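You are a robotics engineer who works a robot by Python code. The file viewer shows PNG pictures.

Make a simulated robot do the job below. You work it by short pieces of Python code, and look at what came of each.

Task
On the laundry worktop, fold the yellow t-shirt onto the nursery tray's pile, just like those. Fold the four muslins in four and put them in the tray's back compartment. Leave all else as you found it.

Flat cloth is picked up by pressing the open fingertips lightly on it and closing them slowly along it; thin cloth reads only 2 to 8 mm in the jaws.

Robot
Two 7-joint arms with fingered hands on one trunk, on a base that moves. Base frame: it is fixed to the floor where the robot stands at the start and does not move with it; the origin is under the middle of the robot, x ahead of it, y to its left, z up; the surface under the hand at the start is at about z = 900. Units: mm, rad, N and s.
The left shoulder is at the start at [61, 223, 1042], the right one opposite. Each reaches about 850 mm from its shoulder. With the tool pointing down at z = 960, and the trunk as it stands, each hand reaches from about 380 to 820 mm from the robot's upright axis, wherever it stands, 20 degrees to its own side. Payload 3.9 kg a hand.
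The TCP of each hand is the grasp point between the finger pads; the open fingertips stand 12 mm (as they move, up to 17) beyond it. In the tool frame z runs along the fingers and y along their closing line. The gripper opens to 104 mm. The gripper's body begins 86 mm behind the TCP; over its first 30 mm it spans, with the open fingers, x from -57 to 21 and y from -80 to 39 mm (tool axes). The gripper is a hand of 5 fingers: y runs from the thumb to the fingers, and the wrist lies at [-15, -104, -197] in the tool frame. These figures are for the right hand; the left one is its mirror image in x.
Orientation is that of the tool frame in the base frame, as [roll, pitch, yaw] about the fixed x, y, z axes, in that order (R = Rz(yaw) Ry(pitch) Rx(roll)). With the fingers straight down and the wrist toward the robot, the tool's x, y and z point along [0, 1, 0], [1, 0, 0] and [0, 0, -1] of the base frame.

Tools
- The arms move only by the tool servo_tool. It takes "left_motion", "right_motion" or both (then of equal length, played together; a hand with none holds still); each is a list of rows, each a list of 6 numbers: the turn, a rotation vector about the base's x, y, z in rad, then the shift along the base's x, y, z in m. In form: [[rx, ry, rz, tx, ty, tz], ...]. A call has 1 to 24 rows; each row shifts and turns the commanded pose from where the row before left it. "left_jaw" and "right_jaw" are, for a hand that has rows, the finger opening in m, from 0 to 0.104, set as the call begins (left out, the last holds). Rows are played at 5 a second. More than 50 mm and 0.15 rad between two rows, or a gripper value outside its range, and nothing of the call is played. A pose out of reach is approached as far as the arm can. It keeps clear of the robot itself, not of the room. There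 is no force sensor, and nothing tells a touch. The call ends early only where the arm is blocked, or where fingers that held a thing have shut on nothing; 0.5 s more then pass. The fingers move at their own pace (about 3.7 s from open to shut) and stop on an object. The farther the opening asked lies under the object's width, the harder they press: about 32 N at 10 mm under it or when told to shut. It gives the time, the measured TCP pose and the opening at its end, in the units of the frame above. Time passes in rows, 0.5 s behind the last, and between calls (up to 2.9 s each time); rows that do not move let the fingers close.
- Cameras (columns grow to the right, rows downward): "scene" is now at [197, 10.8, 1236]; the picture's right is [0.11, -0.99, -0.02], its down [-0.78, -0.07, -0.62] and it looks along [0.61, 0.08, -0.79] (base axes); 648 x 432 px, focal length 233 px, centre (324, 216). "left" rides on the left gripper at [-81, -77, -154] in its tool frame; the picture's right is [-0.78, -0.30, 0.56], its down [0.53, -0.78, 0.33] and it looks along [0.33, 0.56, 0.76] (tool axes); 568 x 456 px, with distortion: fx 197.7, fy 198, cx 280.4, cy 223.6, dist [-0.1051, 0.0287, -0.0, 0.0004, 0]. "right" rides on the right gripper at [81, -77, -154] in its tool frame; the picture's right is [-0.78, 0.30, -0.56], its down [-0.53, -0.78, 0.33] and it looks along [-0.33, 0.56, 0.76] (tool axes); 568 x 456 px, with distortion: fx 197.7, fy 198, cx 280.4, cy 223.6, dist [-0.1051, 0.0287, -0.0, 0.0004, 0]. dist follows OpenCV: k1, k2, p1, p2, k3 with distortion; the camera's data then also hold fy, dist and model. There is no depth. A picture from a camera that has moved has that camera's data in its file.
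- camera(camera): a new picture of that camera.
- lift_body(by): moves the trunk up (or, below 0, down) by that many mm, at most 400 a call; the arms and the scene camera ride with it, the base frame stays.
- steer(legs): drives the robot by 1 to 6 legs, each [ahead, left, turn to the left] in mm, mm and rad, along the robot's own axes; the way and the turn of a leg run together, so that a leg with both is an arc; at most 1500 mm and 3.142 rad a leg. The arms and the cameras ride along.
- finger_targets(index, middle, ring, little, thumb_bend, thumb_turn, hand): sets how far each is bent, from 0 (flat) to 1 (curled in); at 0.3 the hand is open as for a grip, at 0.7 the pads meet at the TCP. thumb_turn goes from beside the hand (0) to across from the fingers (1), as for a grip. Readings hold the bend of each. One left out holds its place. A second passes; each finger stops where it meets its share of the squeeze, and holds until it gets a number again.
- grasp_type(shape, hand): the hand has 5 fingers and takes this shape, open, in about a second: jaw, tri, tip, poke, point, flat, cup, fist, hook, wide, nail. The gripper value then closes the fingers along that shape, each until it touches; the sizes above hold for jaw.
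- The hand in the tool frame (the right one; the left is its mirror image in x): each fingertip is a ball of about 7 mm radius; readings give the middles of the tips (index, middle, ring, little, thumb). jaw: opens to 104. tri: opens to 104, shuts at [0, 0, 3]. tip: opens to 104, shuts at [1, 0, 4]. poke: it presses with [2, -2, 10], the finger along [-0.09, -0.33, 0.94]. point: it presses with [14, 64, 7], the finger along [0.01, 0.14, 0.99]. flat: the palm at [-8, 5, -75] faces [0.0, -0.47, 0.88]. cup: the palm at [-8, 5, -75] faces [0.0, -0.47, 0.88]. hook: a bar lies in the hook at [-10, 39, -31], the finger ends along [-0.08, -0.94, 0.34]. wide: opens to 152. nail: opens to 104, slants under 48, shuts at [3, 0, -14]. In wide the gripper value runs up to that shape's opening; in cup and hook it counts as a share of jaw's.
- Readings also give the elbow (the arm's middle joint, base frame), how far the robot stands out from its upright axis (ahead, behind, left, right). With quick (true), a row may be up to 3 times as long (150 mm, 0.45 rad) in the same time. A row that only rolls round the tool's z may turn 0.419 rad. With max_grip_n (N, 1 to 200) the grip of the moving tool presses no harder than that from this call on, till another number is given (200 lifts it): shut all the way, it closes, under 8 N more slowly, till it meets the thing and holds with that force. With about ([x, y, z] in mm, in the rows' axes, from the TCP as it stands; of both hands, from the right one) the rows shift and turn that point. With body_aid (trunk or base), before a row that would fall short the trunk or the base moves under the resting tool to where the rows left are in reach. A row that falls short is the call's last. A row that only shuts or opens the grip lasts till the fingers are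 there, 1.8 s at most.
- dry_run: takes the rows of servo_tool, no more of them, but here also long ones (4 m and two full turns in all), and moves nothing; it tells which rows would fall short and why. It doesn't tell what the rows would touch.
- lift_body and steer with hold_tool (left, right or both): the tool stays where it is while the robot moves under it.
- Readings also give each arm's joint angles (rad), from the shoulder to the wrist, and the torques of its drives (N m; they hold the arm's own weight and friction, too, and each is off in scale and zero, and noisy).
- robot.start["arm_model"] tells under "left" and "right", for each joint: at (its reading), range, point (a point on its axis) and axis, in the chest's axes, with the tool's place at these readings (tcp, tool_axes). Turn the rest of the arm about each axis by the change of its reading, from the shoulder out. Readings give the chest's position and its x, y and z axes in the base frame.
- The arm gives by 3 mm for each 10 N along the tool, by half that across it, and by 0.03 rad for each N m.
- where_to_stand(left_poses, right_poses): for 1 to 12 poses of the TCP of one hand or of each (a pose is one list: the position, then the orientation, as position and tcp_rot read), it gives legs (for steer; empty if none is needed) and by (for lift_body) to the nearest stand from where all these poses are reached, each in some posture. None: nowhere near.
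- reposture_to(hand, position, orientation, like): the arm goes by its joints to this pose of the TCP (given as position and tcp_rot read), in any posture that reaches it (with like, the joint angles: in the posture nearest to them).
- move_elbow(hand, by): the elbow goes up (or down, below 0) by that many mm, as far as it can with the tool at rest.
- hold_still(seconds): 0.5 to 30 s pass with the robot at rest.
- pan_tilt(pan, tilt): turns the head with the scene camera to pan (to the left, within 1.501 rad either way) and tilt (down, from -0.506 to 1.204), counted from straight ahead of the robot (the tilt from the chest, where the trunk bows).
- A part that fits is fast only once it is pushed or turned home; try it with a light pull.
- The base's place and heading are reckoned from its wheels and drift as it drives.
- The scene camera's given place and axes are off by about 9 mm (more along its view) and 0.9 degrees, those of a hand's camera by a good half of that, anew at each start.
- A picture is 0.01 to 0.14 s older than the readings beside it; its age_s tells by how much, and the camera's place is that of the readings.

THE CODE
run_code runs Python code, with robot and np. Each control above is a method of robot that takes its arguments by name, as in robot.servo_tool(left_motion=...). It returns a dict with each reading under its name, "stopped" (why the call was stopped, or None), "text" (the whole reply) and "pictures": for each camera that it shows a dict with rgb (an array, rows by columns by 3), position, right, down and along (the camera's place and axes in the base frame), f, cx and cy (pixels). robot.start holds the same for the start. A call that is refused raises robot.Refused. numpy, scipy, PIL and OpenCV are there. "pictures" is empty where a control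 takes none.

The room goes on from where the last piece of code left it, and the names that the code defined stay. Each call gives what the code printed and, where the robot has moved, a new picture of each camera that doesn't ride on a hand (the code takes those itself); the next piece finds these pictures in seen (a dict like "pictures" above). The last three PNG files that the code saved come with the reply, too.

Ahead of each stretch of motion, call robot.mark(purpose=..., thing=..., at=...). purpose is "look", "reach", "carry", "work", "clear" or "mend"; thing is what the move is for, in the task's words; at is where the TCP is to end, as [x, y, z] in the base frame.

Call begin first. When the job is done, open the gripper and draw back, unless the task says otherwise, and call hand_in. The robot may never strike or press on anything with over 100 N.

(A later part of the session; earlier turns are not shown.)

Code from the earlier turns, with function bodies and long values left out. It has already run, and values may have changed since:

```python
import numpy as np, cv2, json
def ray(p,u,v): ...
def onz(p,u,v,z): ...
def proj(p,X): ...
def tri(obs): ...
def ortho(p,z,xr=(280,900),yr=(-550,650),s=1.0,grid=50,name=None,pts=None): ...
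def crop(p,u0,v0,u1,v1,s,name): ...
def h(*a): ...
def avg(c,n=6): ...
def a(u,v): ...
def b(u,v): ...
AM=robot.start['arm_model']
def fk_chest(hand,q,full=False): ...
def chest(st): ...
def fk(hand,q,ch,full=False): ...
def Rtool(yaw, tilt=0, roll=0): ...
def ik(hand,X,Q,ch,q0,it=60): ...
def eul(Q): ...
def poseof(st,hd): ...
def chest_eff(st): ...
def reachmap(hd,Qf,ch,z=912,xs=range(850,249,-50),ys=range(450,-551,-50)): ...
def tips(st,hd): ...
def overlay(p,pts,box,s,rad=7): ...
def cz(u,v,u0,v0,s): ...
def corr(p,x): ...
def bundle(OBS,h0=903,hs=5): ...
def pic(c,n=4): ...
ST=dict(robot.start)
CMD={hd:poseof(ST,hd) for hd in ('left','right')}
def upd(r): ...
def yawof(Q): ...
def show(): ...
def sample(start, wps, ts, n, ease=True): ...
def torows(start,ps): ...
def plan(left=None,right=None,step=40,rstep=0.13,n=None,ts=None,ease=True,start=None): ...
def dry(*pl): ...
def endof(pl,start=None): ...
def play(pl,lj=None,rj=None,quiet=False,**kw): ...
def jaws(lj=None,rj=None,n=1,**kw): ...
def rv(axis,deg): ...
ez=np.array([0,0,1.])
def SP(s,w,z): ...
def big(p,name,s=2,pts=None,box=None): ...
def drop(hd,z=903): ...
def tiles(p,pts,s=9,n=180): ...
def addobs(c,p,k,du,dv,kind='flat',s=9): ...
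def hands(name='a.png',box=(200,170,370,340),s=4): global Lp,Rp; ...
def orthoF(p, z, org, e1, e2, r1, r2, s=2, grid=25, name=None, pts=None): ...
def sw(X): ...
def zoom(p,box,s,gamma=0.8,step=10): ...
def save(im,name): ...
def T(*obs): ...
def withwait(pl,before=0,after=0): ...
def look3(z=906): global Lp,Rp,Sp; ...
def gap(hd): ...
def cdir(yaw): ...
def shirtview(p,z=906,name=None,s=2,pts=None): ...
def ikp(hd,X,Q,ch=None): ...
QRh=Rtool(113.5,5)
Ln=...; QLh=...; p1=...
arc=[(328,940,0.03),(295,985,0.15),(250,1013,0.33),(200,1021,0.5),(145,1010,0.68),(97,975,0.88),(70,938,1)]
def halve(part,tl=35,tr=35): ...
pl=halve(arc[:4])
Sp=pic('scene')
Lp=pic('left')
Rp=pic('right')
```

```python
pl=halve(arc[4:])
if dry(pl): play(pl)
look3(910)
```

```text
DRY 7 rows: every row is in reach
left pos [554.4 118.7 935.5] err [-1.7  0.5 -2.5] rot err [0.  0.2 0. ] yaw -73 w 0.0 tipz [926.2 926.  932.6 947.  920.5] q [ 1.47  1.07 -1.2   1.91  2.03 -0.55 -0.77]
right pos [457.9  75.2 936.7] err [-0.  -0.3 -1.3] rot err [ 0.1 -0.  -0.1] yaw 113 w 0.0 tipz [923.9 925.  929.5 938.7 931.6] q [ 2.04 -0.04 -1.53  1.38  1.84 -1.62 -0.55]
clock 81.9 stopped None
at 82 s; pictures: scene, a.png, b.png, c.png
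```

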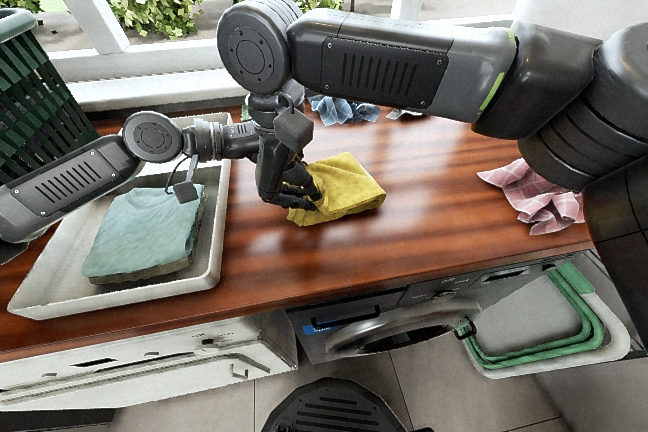

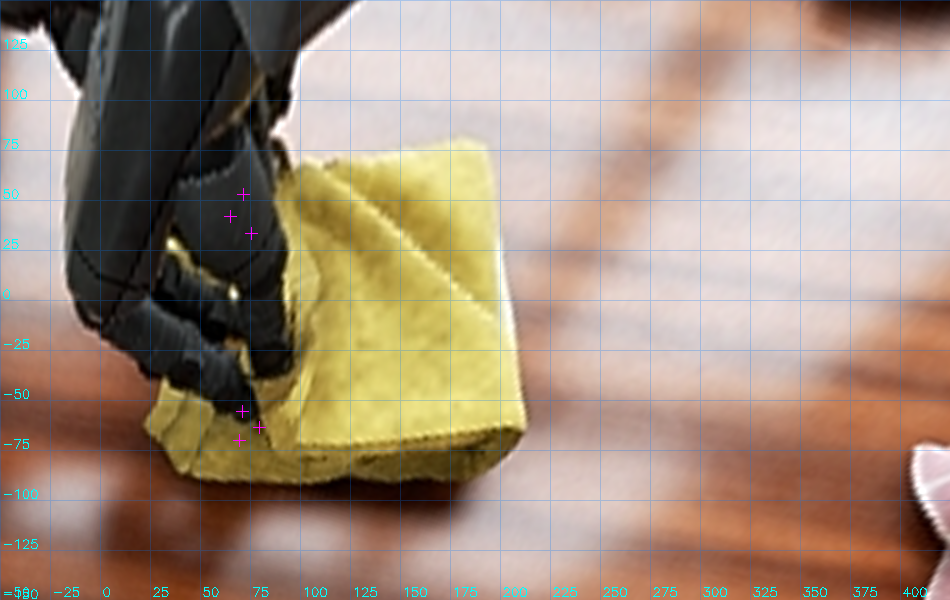

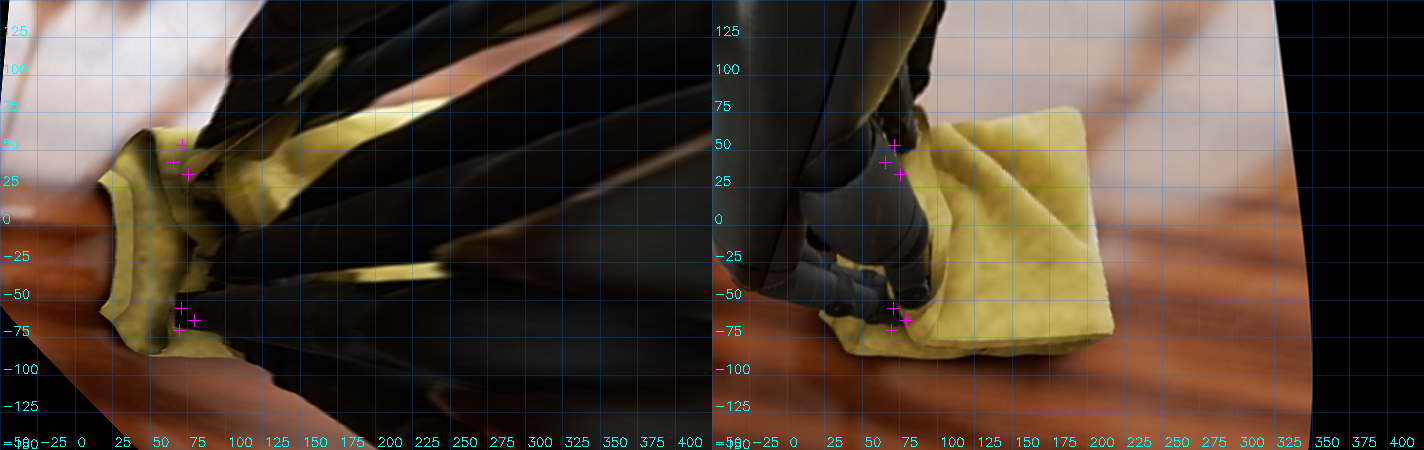

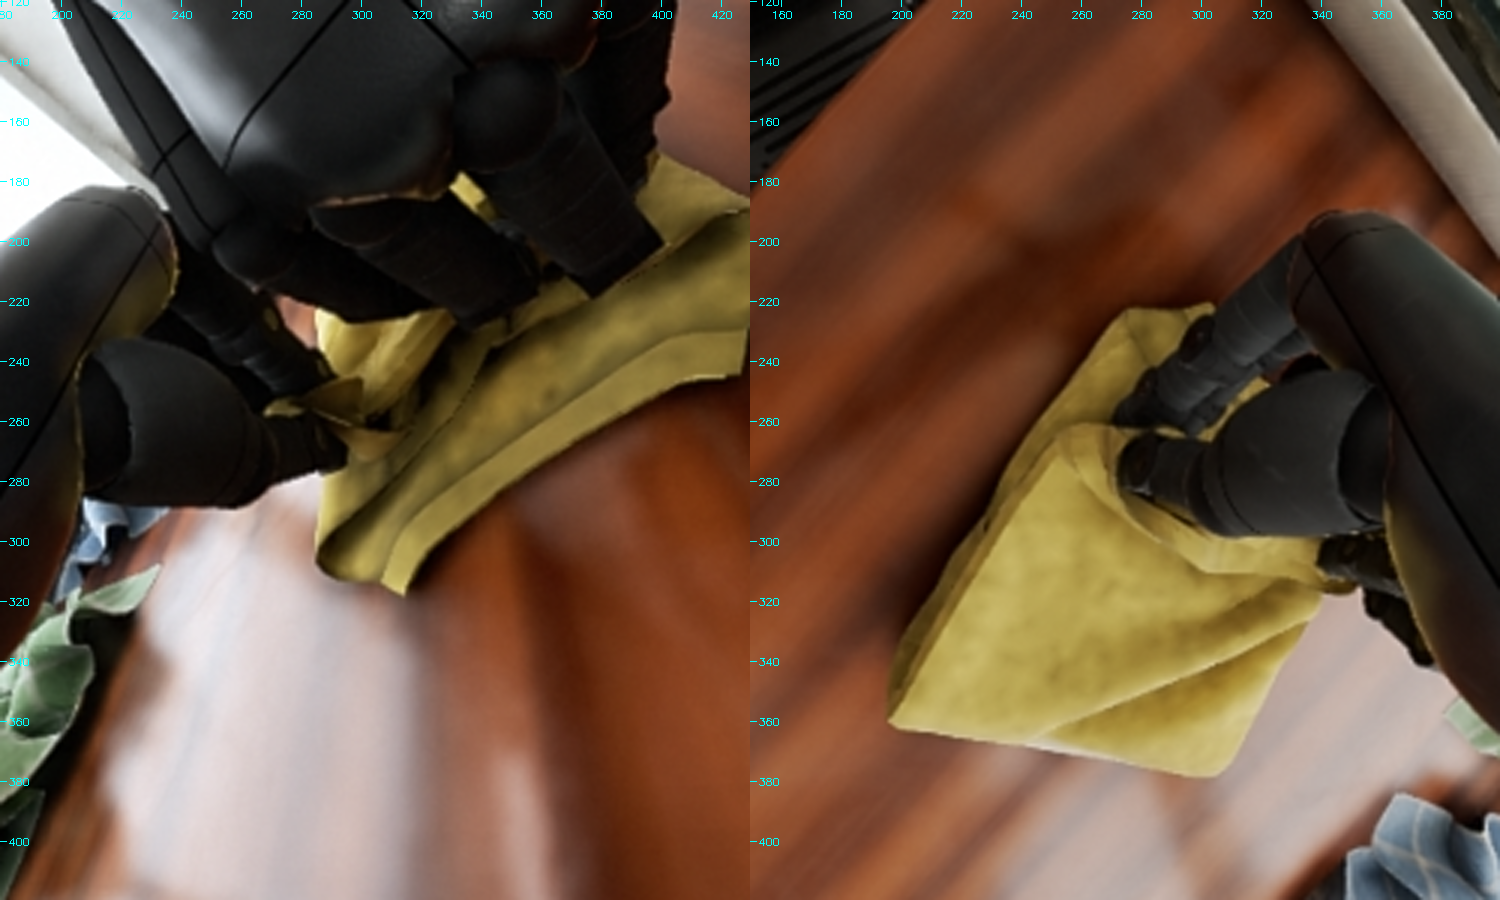

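```python
p0=plan(left=[(SP(71,42,936),Ln@Rtool(-66.5,35))],right=[(SP(60,-67,935),Rtool(113.5,-35))],n=2,ease=False)
e=endof(p0)
p1=plan(left=[(SP(62,42,939),Ln@Rtool(-66.5,20)),(SP(25,42,941),Rtool(-66.5,2)),(SP(20,40,985),Rtool(-64,0)),(SP(90,10,1010),Rtool(-64,0))],right=[(SP(52,-67,939),Rtool(113.5,-20)),(SP(15,-67,940),Rtool(113.5,0)),(SP(30,-72,990),Rtool(108,0)),(SP(270,-110,1030),Rtool(80,0))],n=17,ts=[0.18,0.4,0.55,1],ease=False,start=e)
if dry(p0,p1):
    play(p0,quiet=True)
    robot.mark(purpose='clear',thing='yellow t-shirt, hem',at=[float(v) for v in SP(270,-110,1030)])
    play(p1,lj=32,rj=32)
look3(915)
```

```text
DRY 19 rows: every row is in reach
left pos [ 533.2   85.8 1007.2] err [-1.5 -1.3 -2.8] rot err [0.1 0.  0.1] yaw -64 w 30.8 tipz [ 996.2  995.8 1000.4 1012.   996.8] q [ 2.    0.71 -1.37  1.69  1.84 -1.25 -0.08]
right pos [ 496.7 -128.5 1027.6] err [ 0.2 -2.6 -2.4] rot err [ 0.3 -0.3  0.1] yaw 80 w 33.2 tipz [1017.  1016.5 1020.8 1032.2 1017.2] q [ 1.91  0.79 -1.18  1.69  2.   -1.44 -0.39]
clock 86.7 stopped None
at 87 s; pictures: scene, a.png, b.png, c.png
```

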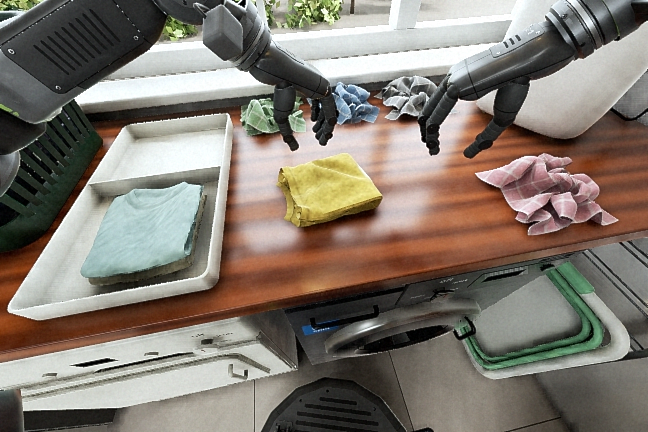

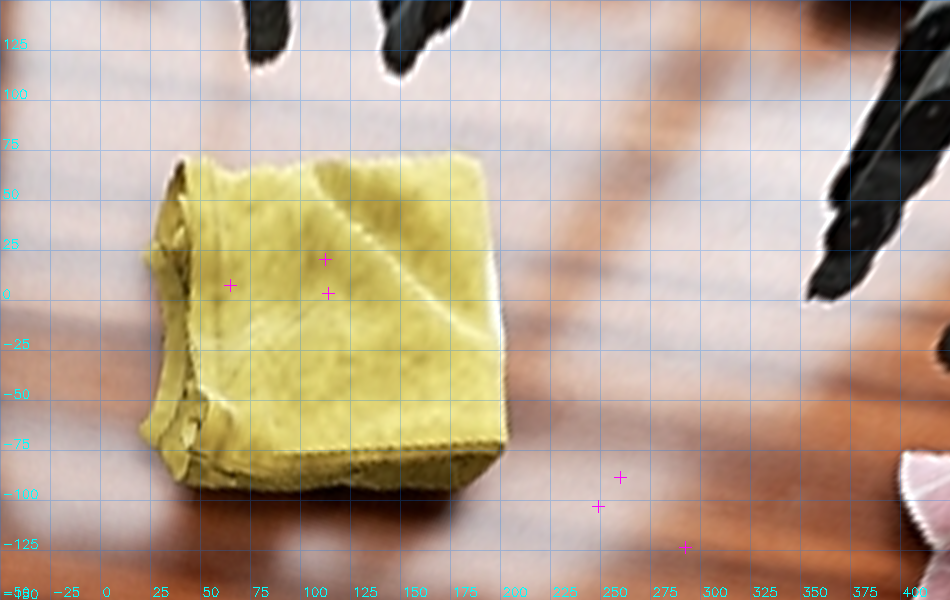

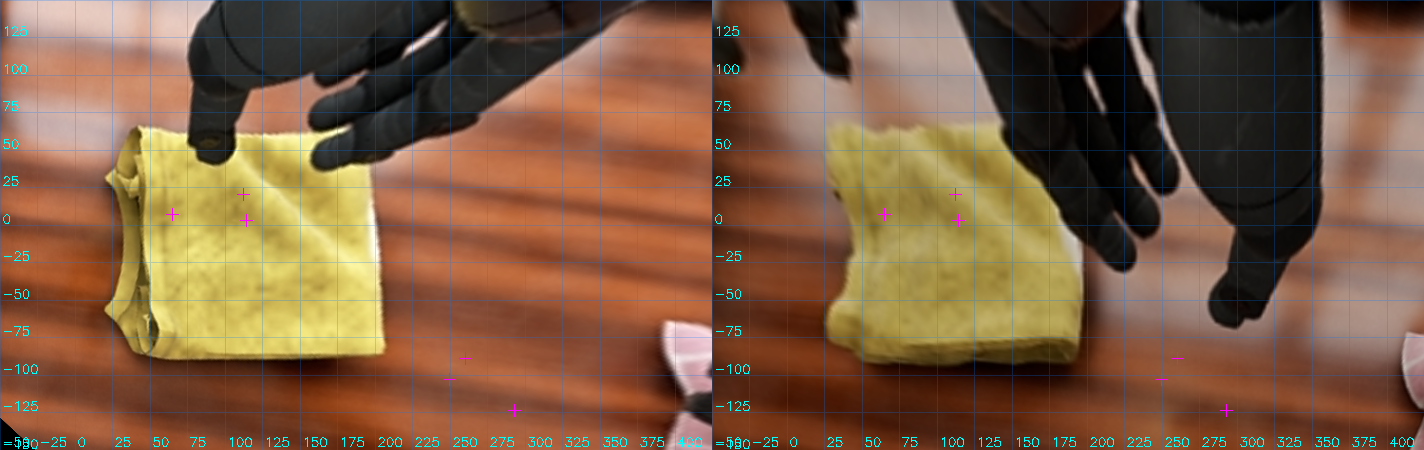

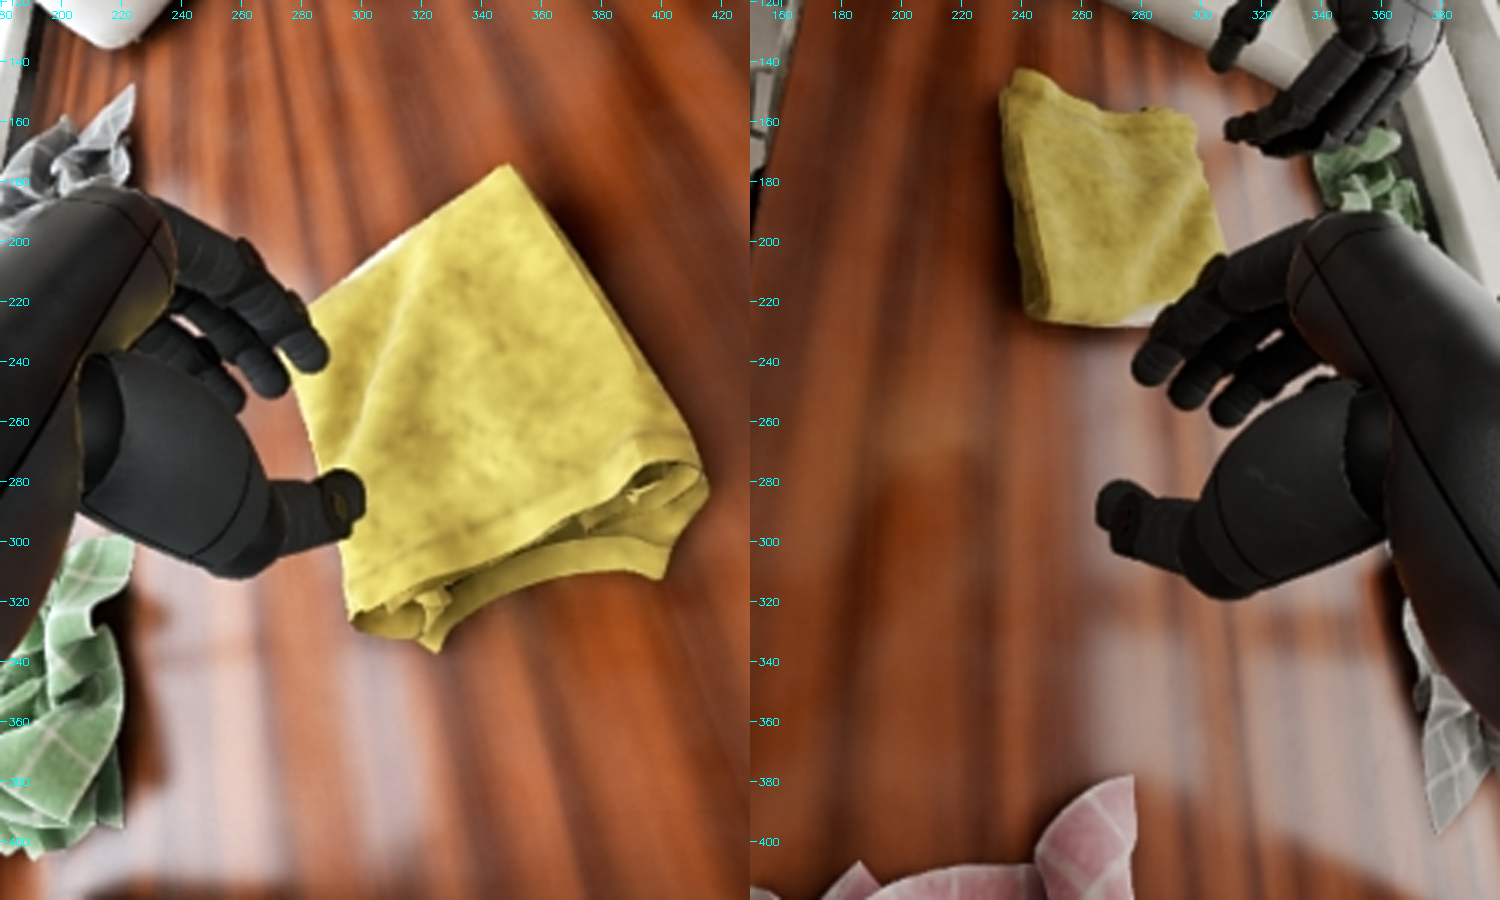

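```python
TH=np.radians(16.5);eu=np.array([np.cos(TH),np.sin(TH),0]);ev=np.array([-np.sin(TH),np.cos(TH),0])
def CP(u,v,z): return u*eu+v*ev+z*ez
def uv(X): return np.array([X@eu,X@ev,X[2]]).round(0)
def cview(p,z,vr,ur,s=2,name=None,pts=None,grid=25):
    # picture: up = u, right = -v (labels are -v)
    return orthoF(p,z,np.zeros(3),-ev,eu,(-vr[1],-vr[0]),ur,s=s,name=name,pts=pts,grid=grid)
cview(Sp,936,(50,400),(320,830),name='b.png')
Qg=Rtool(-66.5,-24)
robot.mark(purpose='reach',thing='folded yellow t-shirt',at=[float(v) for v in SP(183,-15,923)])
p1=plan(left=[(SP(165,-10,975),Rtool(-66,-18)),(SP(186,-15,945),Qg),(SP(185,-15,923),Qg)],step=22)
if dry(p1): play(p1,lj=36);hands()
```

```text
DRY 8 rows: every row is in reach
left pos [547.4 -11.7 921.7] err [-2.3 -1.7 -1.3] rot err [-0.2  0.2  0.2] yaw -66 w 33.6 tipz [901.  900.8 904.5 914.8 921.9] q [ 1.99  0.2  -1.58  1.29  1.79 -1.43 -0.06]
right pos [ 496.2 -127.4 1027.8] err [-0.3 -1.5 -2.2] rot err [ 0.3 -0.2 -0.4] yaw 80 w 33.2 tipz [1017.2 1016.7 1020.9 1032.4 1017.5] q [ 1.92  0.79 -1.18  1.7   2.   -1.44 -0.38]
clock 88.6 stopped None
at 89 s; pictures: scene, b.png, a.png
```

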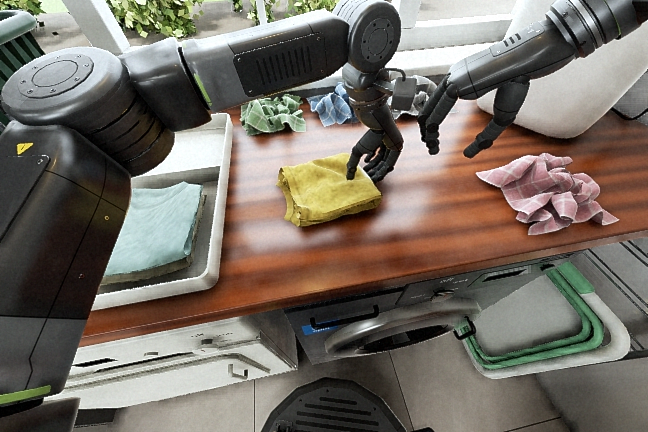

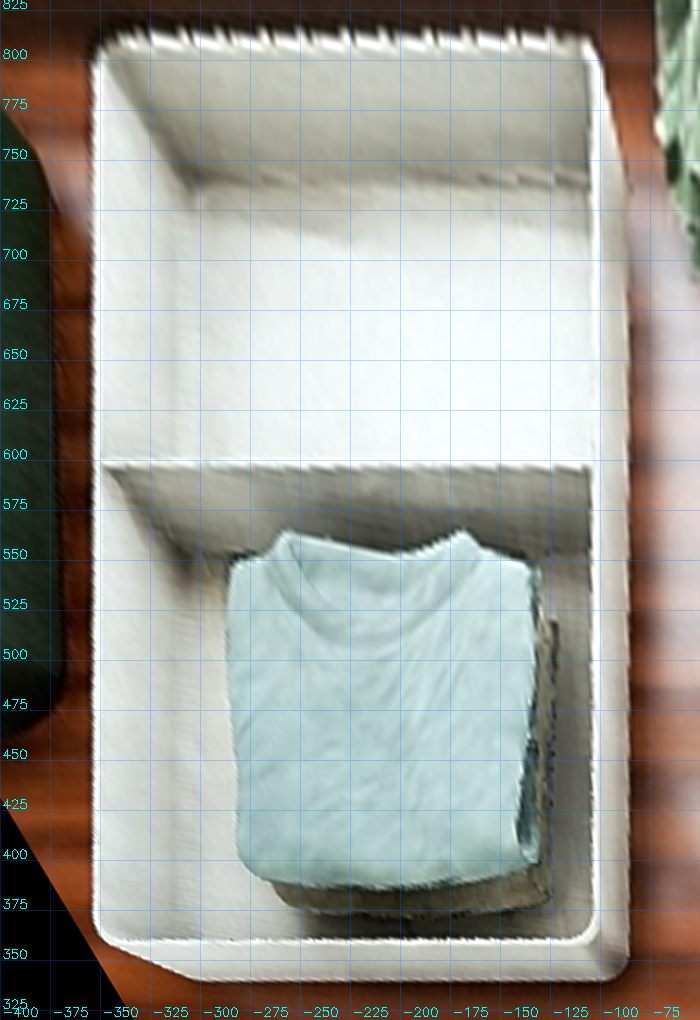

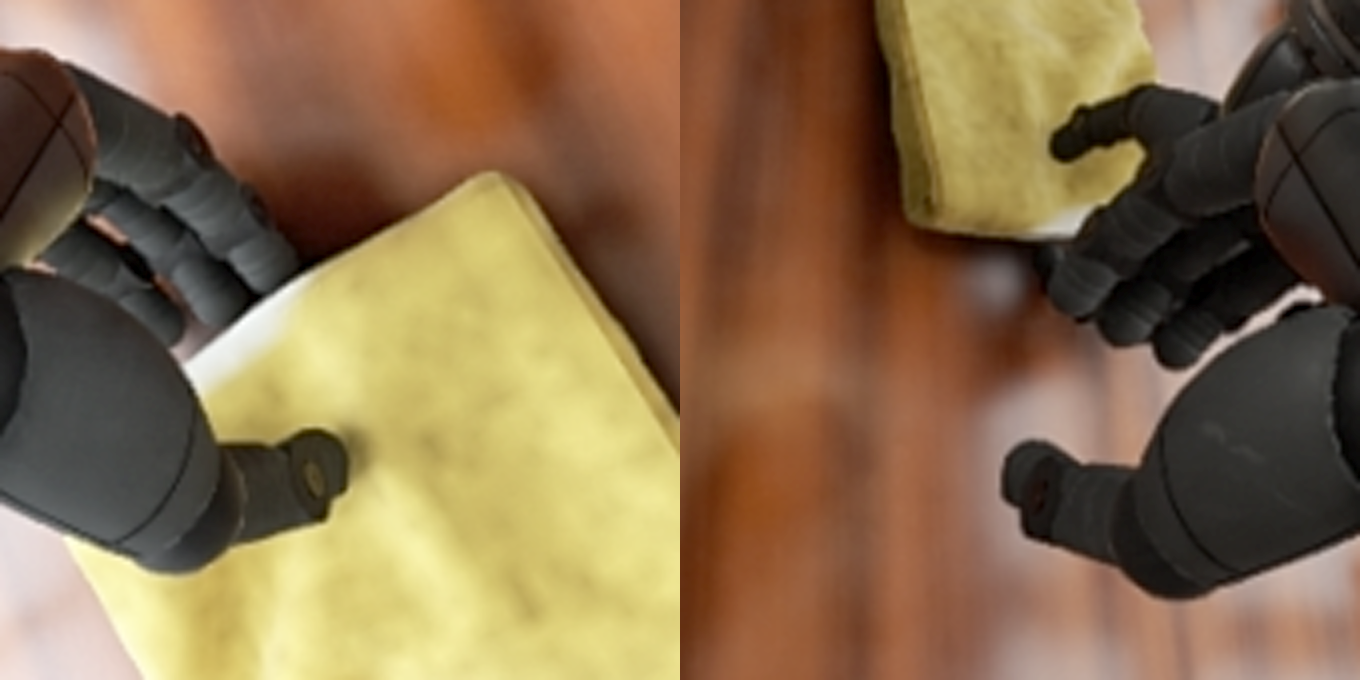

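```python
play(withwait(plan(left=[(SP(171,-15,917),Qg)],n=7,ease=False),0,3),lj=0,max_grip_n=14);print(gap('left'));hands('b.png')
robot.mark(purpose='carry',thing='folded yellow t-shirt',at=[float(v) for v in CP(402,209,955)])
pl=plan(left=[(SP(160,-15,950),Rtool(-66.5,-22)),(SP(125,-15,1010),Rtool(-66.5,-15)),(SP(80,-15,1060),Rtool(-64,-6))],step=25)
if dry(pl): play(pl)
print(gap('left'));hands()
```

```text
left pos [541.7   1.1 915.3] err [-2.4 -1.7 -1.7] rot err [-0.2  0.2  0.2] yaw -66 w 0.0 tipz [901.5 900.5 907.8 918.5 906.9] q [ 1.98  0.25 -1.58  1.35  1.78 -1.42 -0.05]
right pos [ 496.4 -127.5 1027.7] err [-0.1 -1.6 -2.3] rot err [ 0.3 -0.2 -0.4] yaw 80 w 33.2 tipz [1017.1 1016.6 1020.8 1032.3 1017.4] q [ 1.92  0.79 -1.18  1.7   2.   -1.44 -0.38]
clock 91.4 stopped None
[14.2 15.1]
DRY 9 rows: every row is in reach
left pos [ 506.    85.4 1057.7] err [-1.8 -0.9 -2.3] rot err [0.1 0.  0. ] yaw -64 w 0.0 tipz [1045.3 1044.6 1050.4 1062.5 1047.9] q [ 2.14  0.64 -1.38  1.63  1.93 -1.42 -0.03]
right pos [ 496.7 -126.8 1027.9] err [ 0.2 -0.9 -2.1] rot err [ 0.2 -0.2 -0.4] yaw 80 w 33.2 tipz [1017.3 1016.7 1021.  1032.4 1017.6] q [ 1.92  0.79 -1.18  1.7   2.   -1.44 -0.38]
clock 94.0 stopped None
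[13.8 14.7]
at 96 s; pictures: scene, b.png, a.png
```

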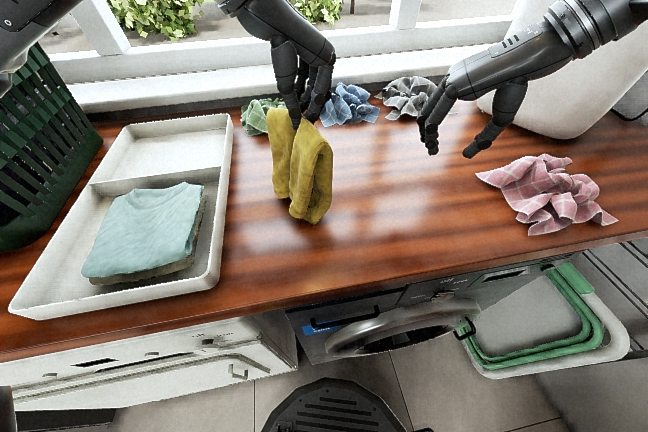

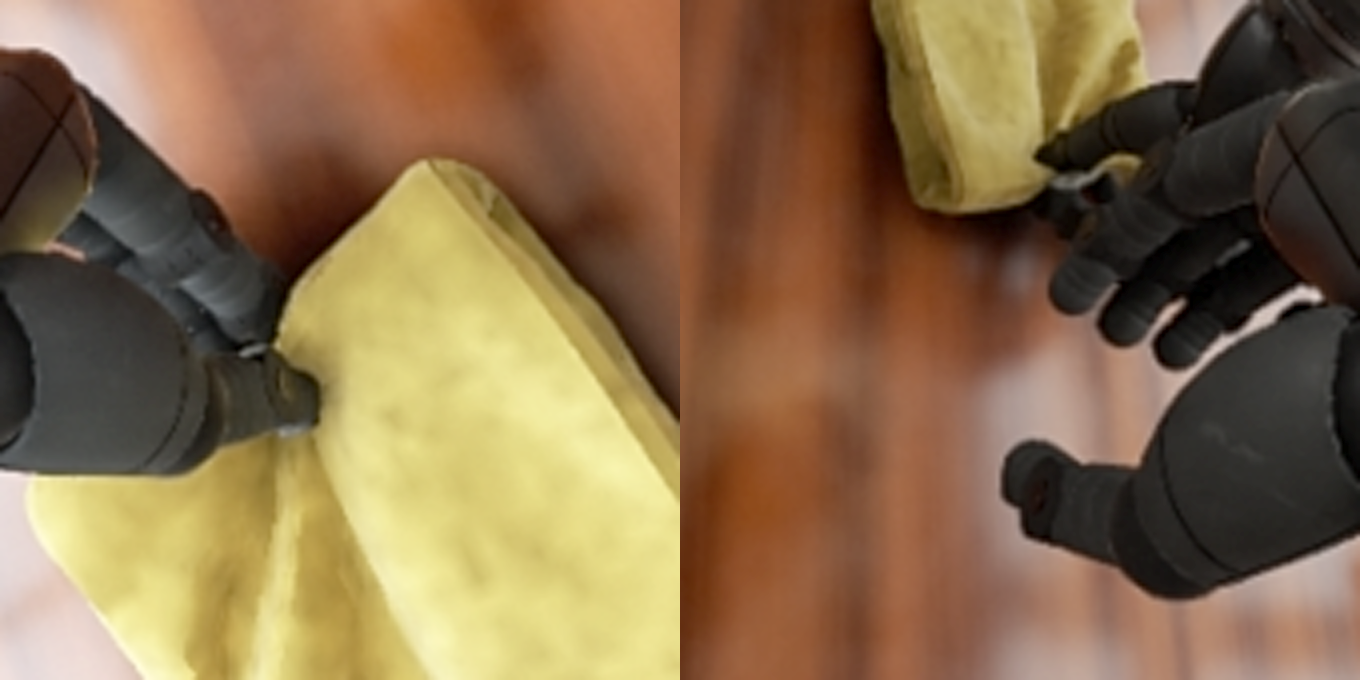

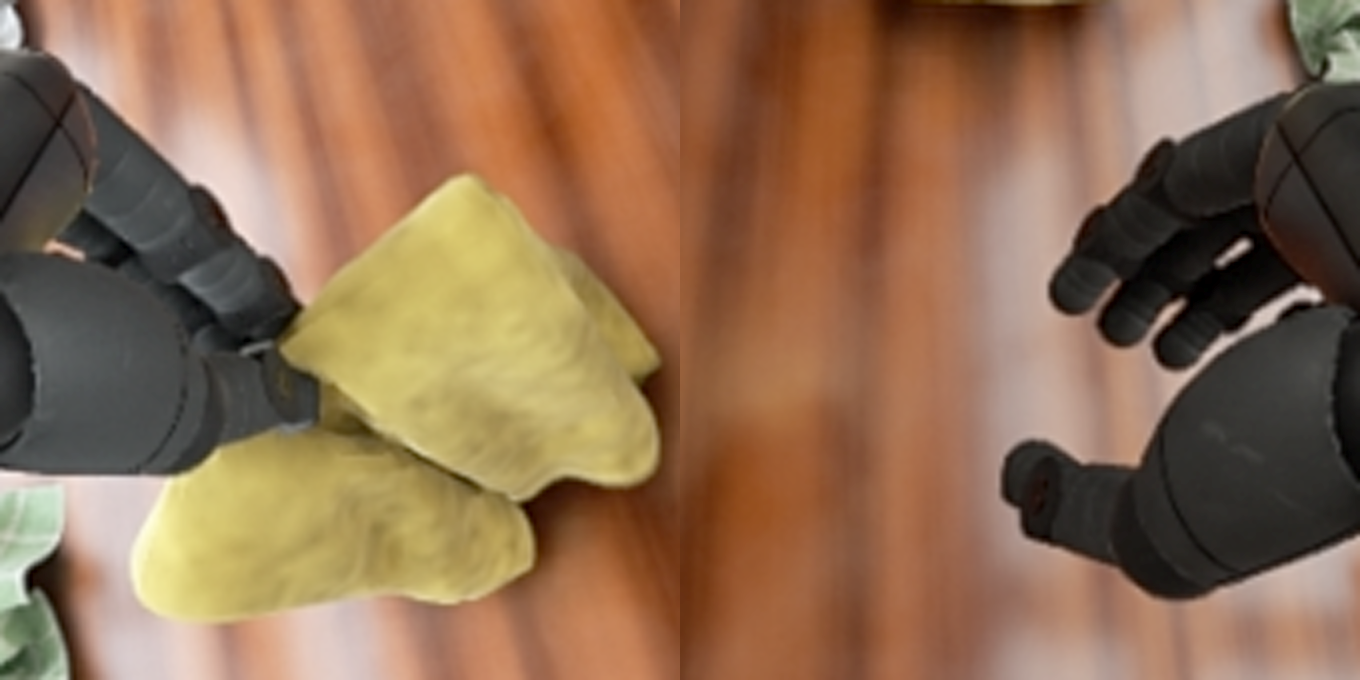

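```python
Sp=pic('scene');save(zoom(Sp,(240,80,370,240),6),'a.png');save(zoom(Rp,(140,0,400,200),4,1,20),'b.png')
```

```text
at 99 s; pictures: a.png, b.png
```

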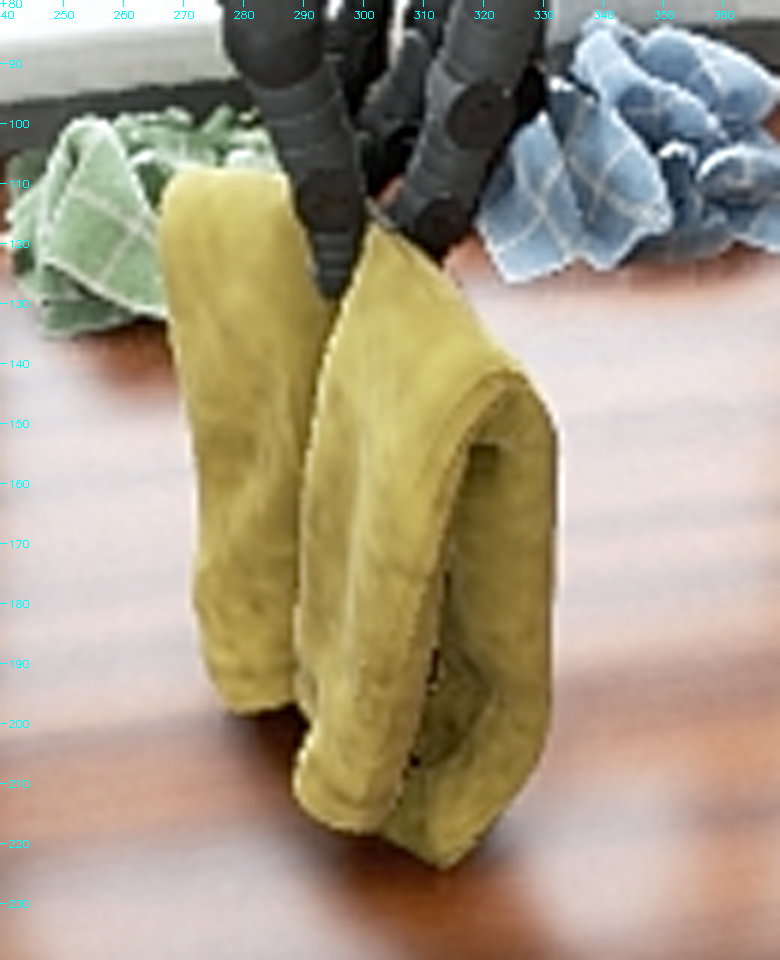

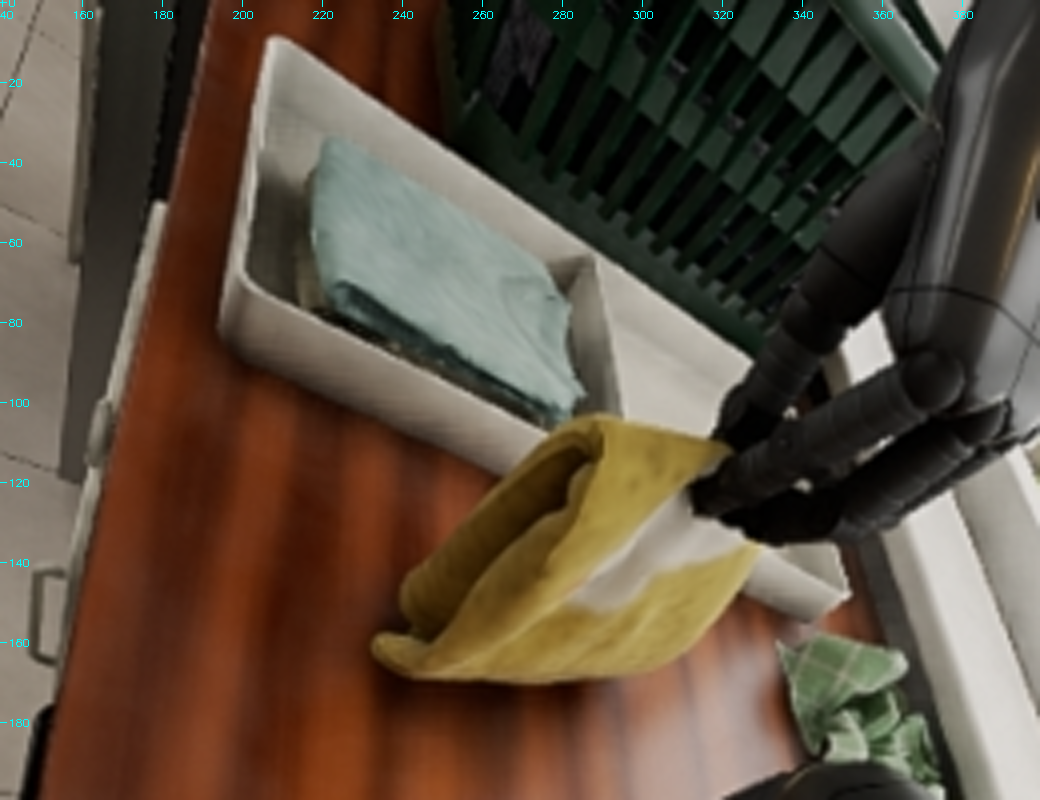

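```python
pl=plan(left=[(np.array([545,115,1115]),Rtool(-45,0)),(np.array([690,215,1135]),Rtool(0,12))],step=30,rstep=0.1)
if dry(pl): play(pl)
def steer(legs,**kw):
    old=np.array(ST['robot x, y, heading']);r=robot.steer(legs=legs,**kw);upd(r)
    new=np.array(ST['robot x, y, heading']);print('base',old,'->',new,r['stopped'])
    if 'hold_tool' not in kw:
        Rz=rv(ez,np.degrees(new[2]-old[2]))
        for hd in CMD: CMD[hd]=(Rz@(CMD[hd][0]-np.r_[old[:2],0])+np.r_[new[:2],0],Rz@CMD[hd][1])
    show()
steer([[-165,15,0.289]])
print(uv(CMD['left'][0]),gap('left'))
Sp=pic('scene');Lp=pic('left');Rp=pic('right')
cview(Sp,936,(50,400),(320,830),name='a.png');cview(Lp,936,(50,400),(320,830),name='b.png');big(Rp,'c.png');
```

```text
DRY 14 rows: every row is in reach
left pos [ 688.3  214.9 1132.6] err [-1.7 -0.1 -2.4] rot err [ 0.2 -0.   0.4] yaw 0 w 0.0 tipz [1122.1 1121.8 1125.4 1137.7 1120.7] q [ 2.3   0.62 -1.59  1.27  1.36 -1.3   0.69]
right pos [ 496.5 -126.5 1028. ] err [-0.  -0.6 -2. ] rot err [ 0.2 -0.2 -0.4] yaw 80 w 33.2 tipz [1017.4 1016.8 1021.1 1032.5 1017.7] q [ 1.92  0.79 -1.18  1.7   2.   -1.44 -0.38]
clock 105.6 stopped None
base [ 4.2e+00 -1.0e+00 -1.0e-03] -> [-164.6     -9.9      0.291] None
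left pos [ 434.6  392.4 1131.4] err [ 4.6 -2.  -3.6] rot err [-0.2  0.2 -0.2] yaw 17 w 0.0 tipz [1120.9 1120.5 1124.1 1136.3 1119.6] q [ 2.26  0.58 -1.59  1.18  1.37 -1.26  0.64]
right pos [ 348.5   11.4 1028. ] err [ 5.7 -0.8 -2. ] rot err [-0.  -0.  -0.3] yaw 96 w 33.2 tipz [1017.3 1016.7 1020.9 1032.3 1017.8] q [ 1.9   0.75 -1.2   1.62  1.99 -1.44 -0.43]
clock 107.8 stopped None
[ 524.  256. 1135.] [14.2 15.1]
at 110 s; pictures: scene, a.png, b.png, c.png
```

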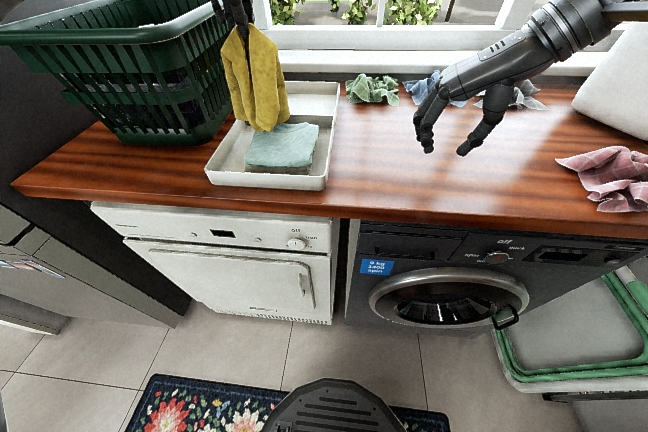

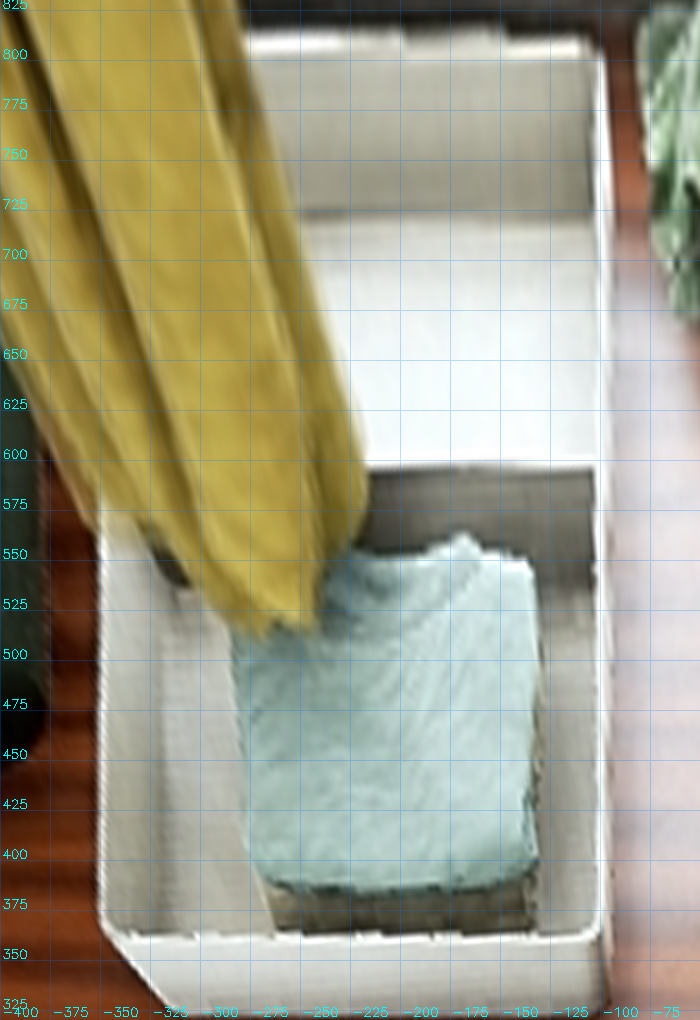

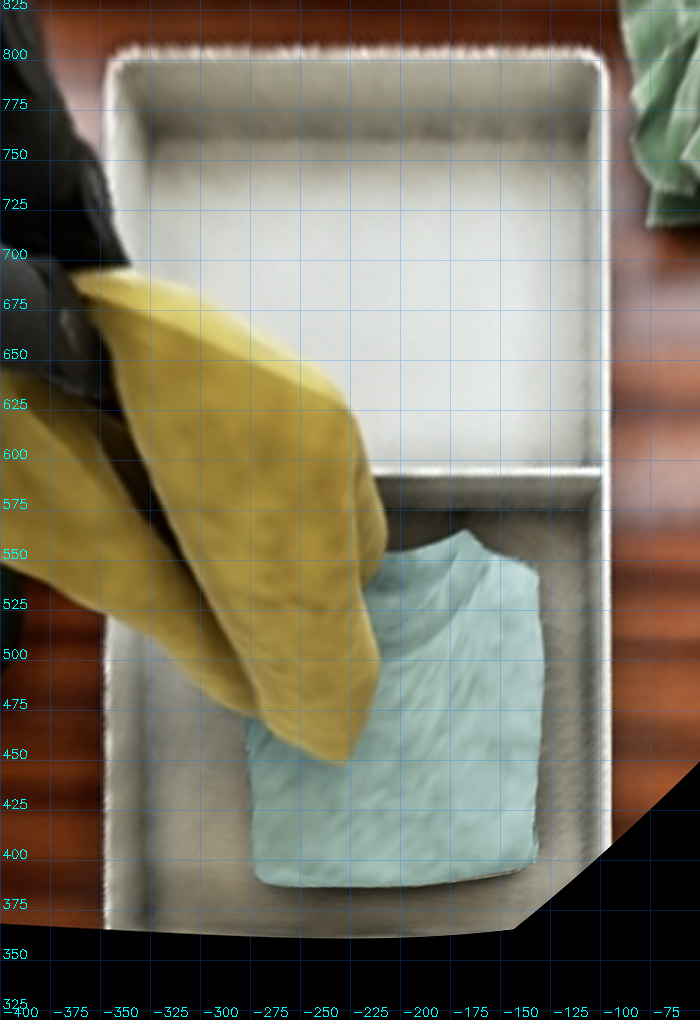

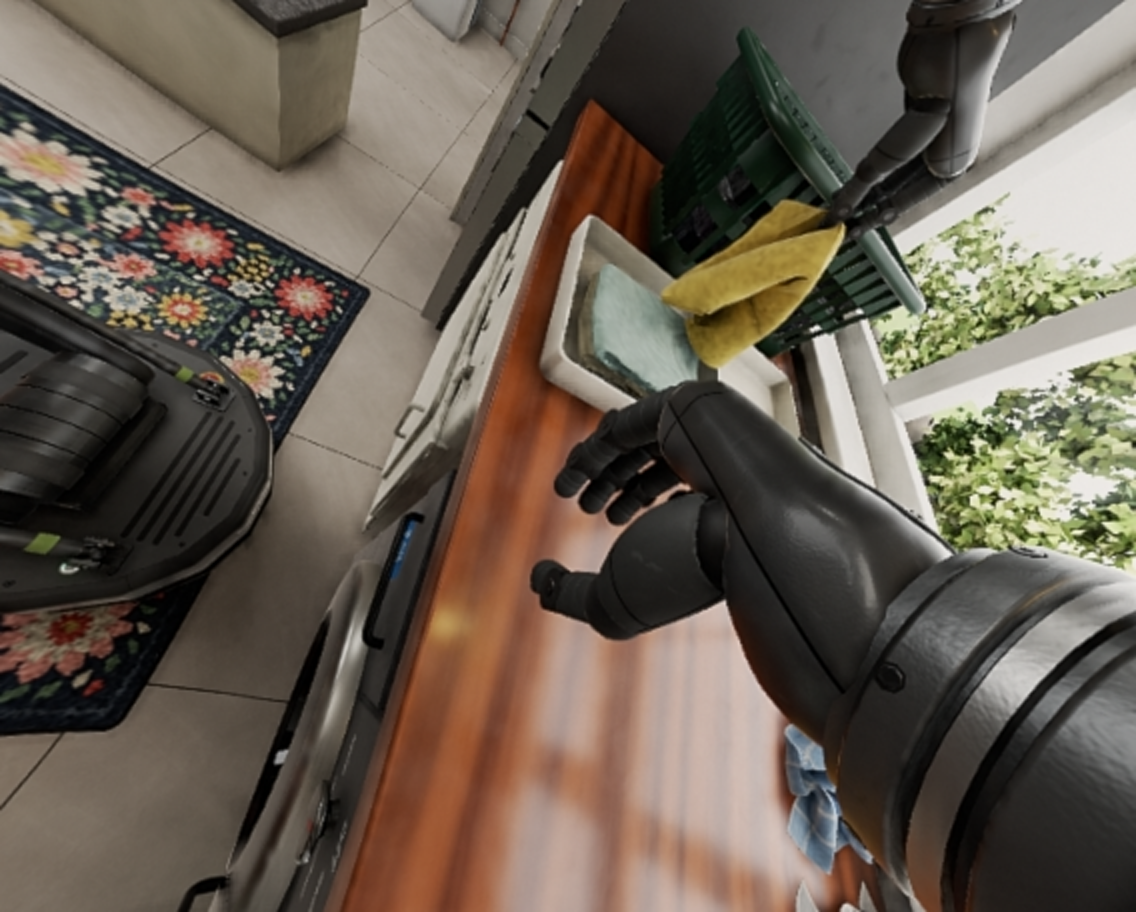

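```python
def RC(yaw,tilt=0,roll=0): return rv(ez,16.5)@Rtool(yaw,tilt,roll)
robot.mark(purpose='mend',thing='folded yellow t-shirt',at=[float(v) for v in CP(512,-10,919)])
p1=plan(left=[(CP(440,120,1130),RC(0,5)),(CP(365,-5,1115),RC(0,-5)),(CP(365,-10,1075),RC(0,-10))],right=[(CP(380,-170,1035),RC(65)),(CP(430,-230,1030),RC(50)),(CP(450,-235,1025),RC(45))],step=35)
e=endof(p1)
p2=plan(left=[(CP(410,-10,1050),RC(0,-16)),(CP(465,-10,1005),RC(0,-24)),(CP(500,-10,955),RC(0,-28)),(CP(515,-10,920),RC(0,-28))],start=e,step=22)
if dry(p1,p2):
    play(p1,quiet=True);Sp=pic('scene');save(zoom(Sp,(280,60,460,240),5),'b.png')
    play(p2)
Sp=pic('scene');Lp=pic('left');Rp=pic('right')
save(np.hstack([zoom(Lp,(180,150,480,450),2,1,20),zoom(Rp,(100,60,400,360),2,1,20)]),'a.png')
```

```text
DRY 24 rows: left hand would fall short: row 18, 19, 20, 21, 22 (row 18: the arm is stretched; short by 3.0 mm and 0.0 rad; no clear posture reaches the last pose from here; it does with the base 100.0 mm ahead and 0.0 to the left; it does with the tool turned by [0.14, -0.506, 0.0] rad about the base axes; with body_aid the robot looks for a place from which the rows are in reach)
at 112 s; pictures: scene, a.png
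```

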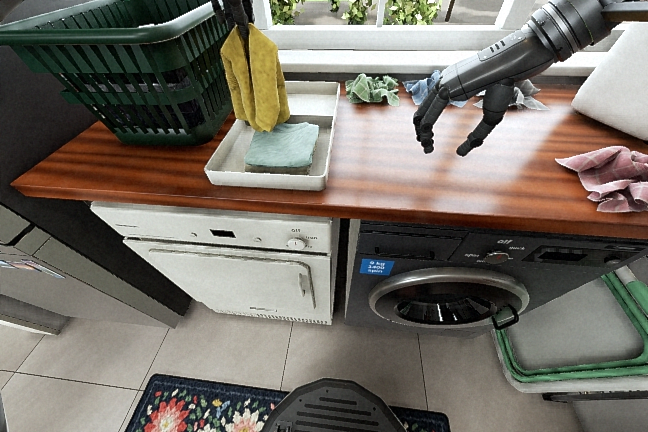

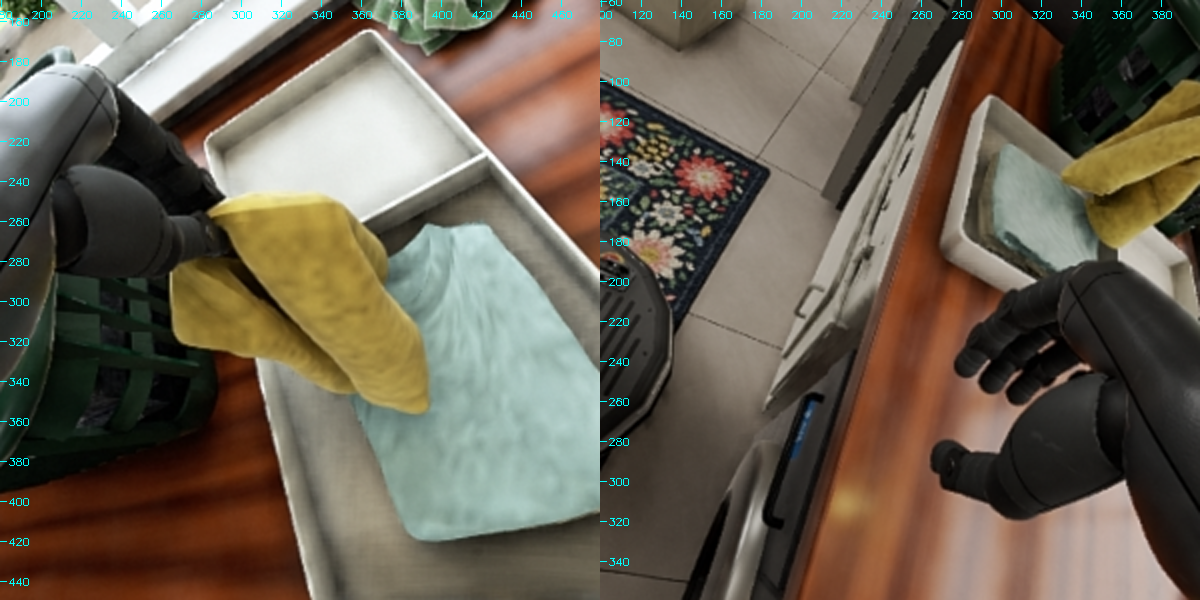

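```python
def chest_at(u,v,hd=0):
    # chest pose if the base stood at counter coords (u,v), heading hd deg off the counter's normal
    c,C=chest_eff(ST);b=np.array(ST['robot x, y, heading']);Rz=rv(ez,16.5+hd-np.degrees(b[2]))
    return CP(u,v,0)+Rz@(c-np.r_[b[:2],0]),Rz@C
def feas(ch,poses):
    out=[]
    for hd,X,Q in poses:
        q,e=ik(hd,X,Q,ch,AM[hd]['at'],60)
        out.append(('%.1f'%q[3]) if e<1.5 else ' x ')
    return ' '.join(out)
poses=[('left',CP(500,-10,955),RC(0,-22)),('left',CP(515,-10,920),RC(0,-22)),('left',CP(505,45,916),RC(-35)),('right',CP(505,-65,916),RC(35)),
('left',CP(555,264,1105),RC(-35,15)),('right',CP(555,154,1105),RC(35,15)),('left',CP(400,264,955),RC(-35,35)),('right',CP(400,154,955),RC(35,35))]
print(uv(np.r_[ST['robot x, y, heading'][:2],0]))
for u in (-160,-120,-80):
    for v in (37,80,120,160):
        print(u,v,feas(chest_at(u,v),poses))
```

```text
[-161.   37.    0.]
-160 37  x   x  1.2 1.3 0.9 0.4 2.0 1.9
-160 80  x   x  1.1 1.3 0.9 0.6 2.1 2.0
-160 120  x   x  1.0 1.3 1.0 0.8 2.1 2.0
-160 160  x   x  0.9 1.3 1.0 0.9 2.1 2.1
-120 37 0.7 0.6 1.4 1.5 1.1 0.8 2.2 2.0
-120 80 0.4 0.3 1.3 1.5 1.2 1.0 2.2 2.1
-120 120  x   x  1.2 1.5 1.2 1.1 2.3 2.2
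-120 160  x   x  1.1 1.5 1.2 1.1 2.3 2.2
-80 37 1.0 1.0 1.6 1.7 1.4 1.1 2.3 2.1
-80 80 0.9 0.8 1.5 1.7 1.4 1.2 2.4 2.2
-80 120 0.6 0.6 1.4 1.7 1.4 1.3 2.4 2.3
-80 160  x   x  1.3 1.7 1.4 1.3 2.4 2.4
at 112 s; pictures: none, as the robot has not moved
```

```python
p1=plan(left=[(CP(440,120,1130),RC(0,5)),(CP(365,-5,1115),RC(0,-5)),(CP(365,-10,1075),RC(0,-8))],right=[(CP(380,-170,1035),RC(65)),(CP(430,-230,1030),RC(50)),(CP(450,-235,1025),RC(45))],step=35)
e=endof(p1)
for tl in (15,10,5):
    p2=plan(left=[(CP(410,-10,1050),RC(0,-10)),(CP(465,-10,1005),RC(0,-tl)),(CP(500,-10,955),RC(0,-tl)),(CP(513,-10,920),RC(0,-tl))],start=e,step=22)
    if dry(p1,p2):
        play(p1,quiet=True);Sp=pic('scene');save(zoom(Sp,(280,60,460,240),5),'b.png')
        play(p2);break
Sp=pic('scene');Lp=pic('left');Rp=pic('right')
save(np.hstack([zoom(Lp,(180,150,480,450),2,1,20),zoom(Rp,(100,60,400,360),2,1,20)]),'a.png')
```

```text
DRY 24 rows: every row is in reach
left pos [499.7 133.5 917.2] err [ 5.  -2.6 -2.8] rot err [-0.1 -0.  -0.4] yaw 16 w 0.0 tipz [904.  903.2 909.8 921.4 909.3] q [ 1.92 -0.23 -1.6   0.4   1.48 -1.38  0.64]
right pos [ 502.9  -98.2 1023.2] err [ 4.7 -0.7 -1.8] rot err [ 0.1 -0.  -0.2] yaw 61 w 33.2 tipz [1012.5 1011.9 1016.1 1027.5 1013. ] q [ 1.92  0.84 -1.27  1.26  1.76 -1.4  -0.32]
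clock 123.8 stopped None
at 124 s; pictures: scene, b.png, a.png
```

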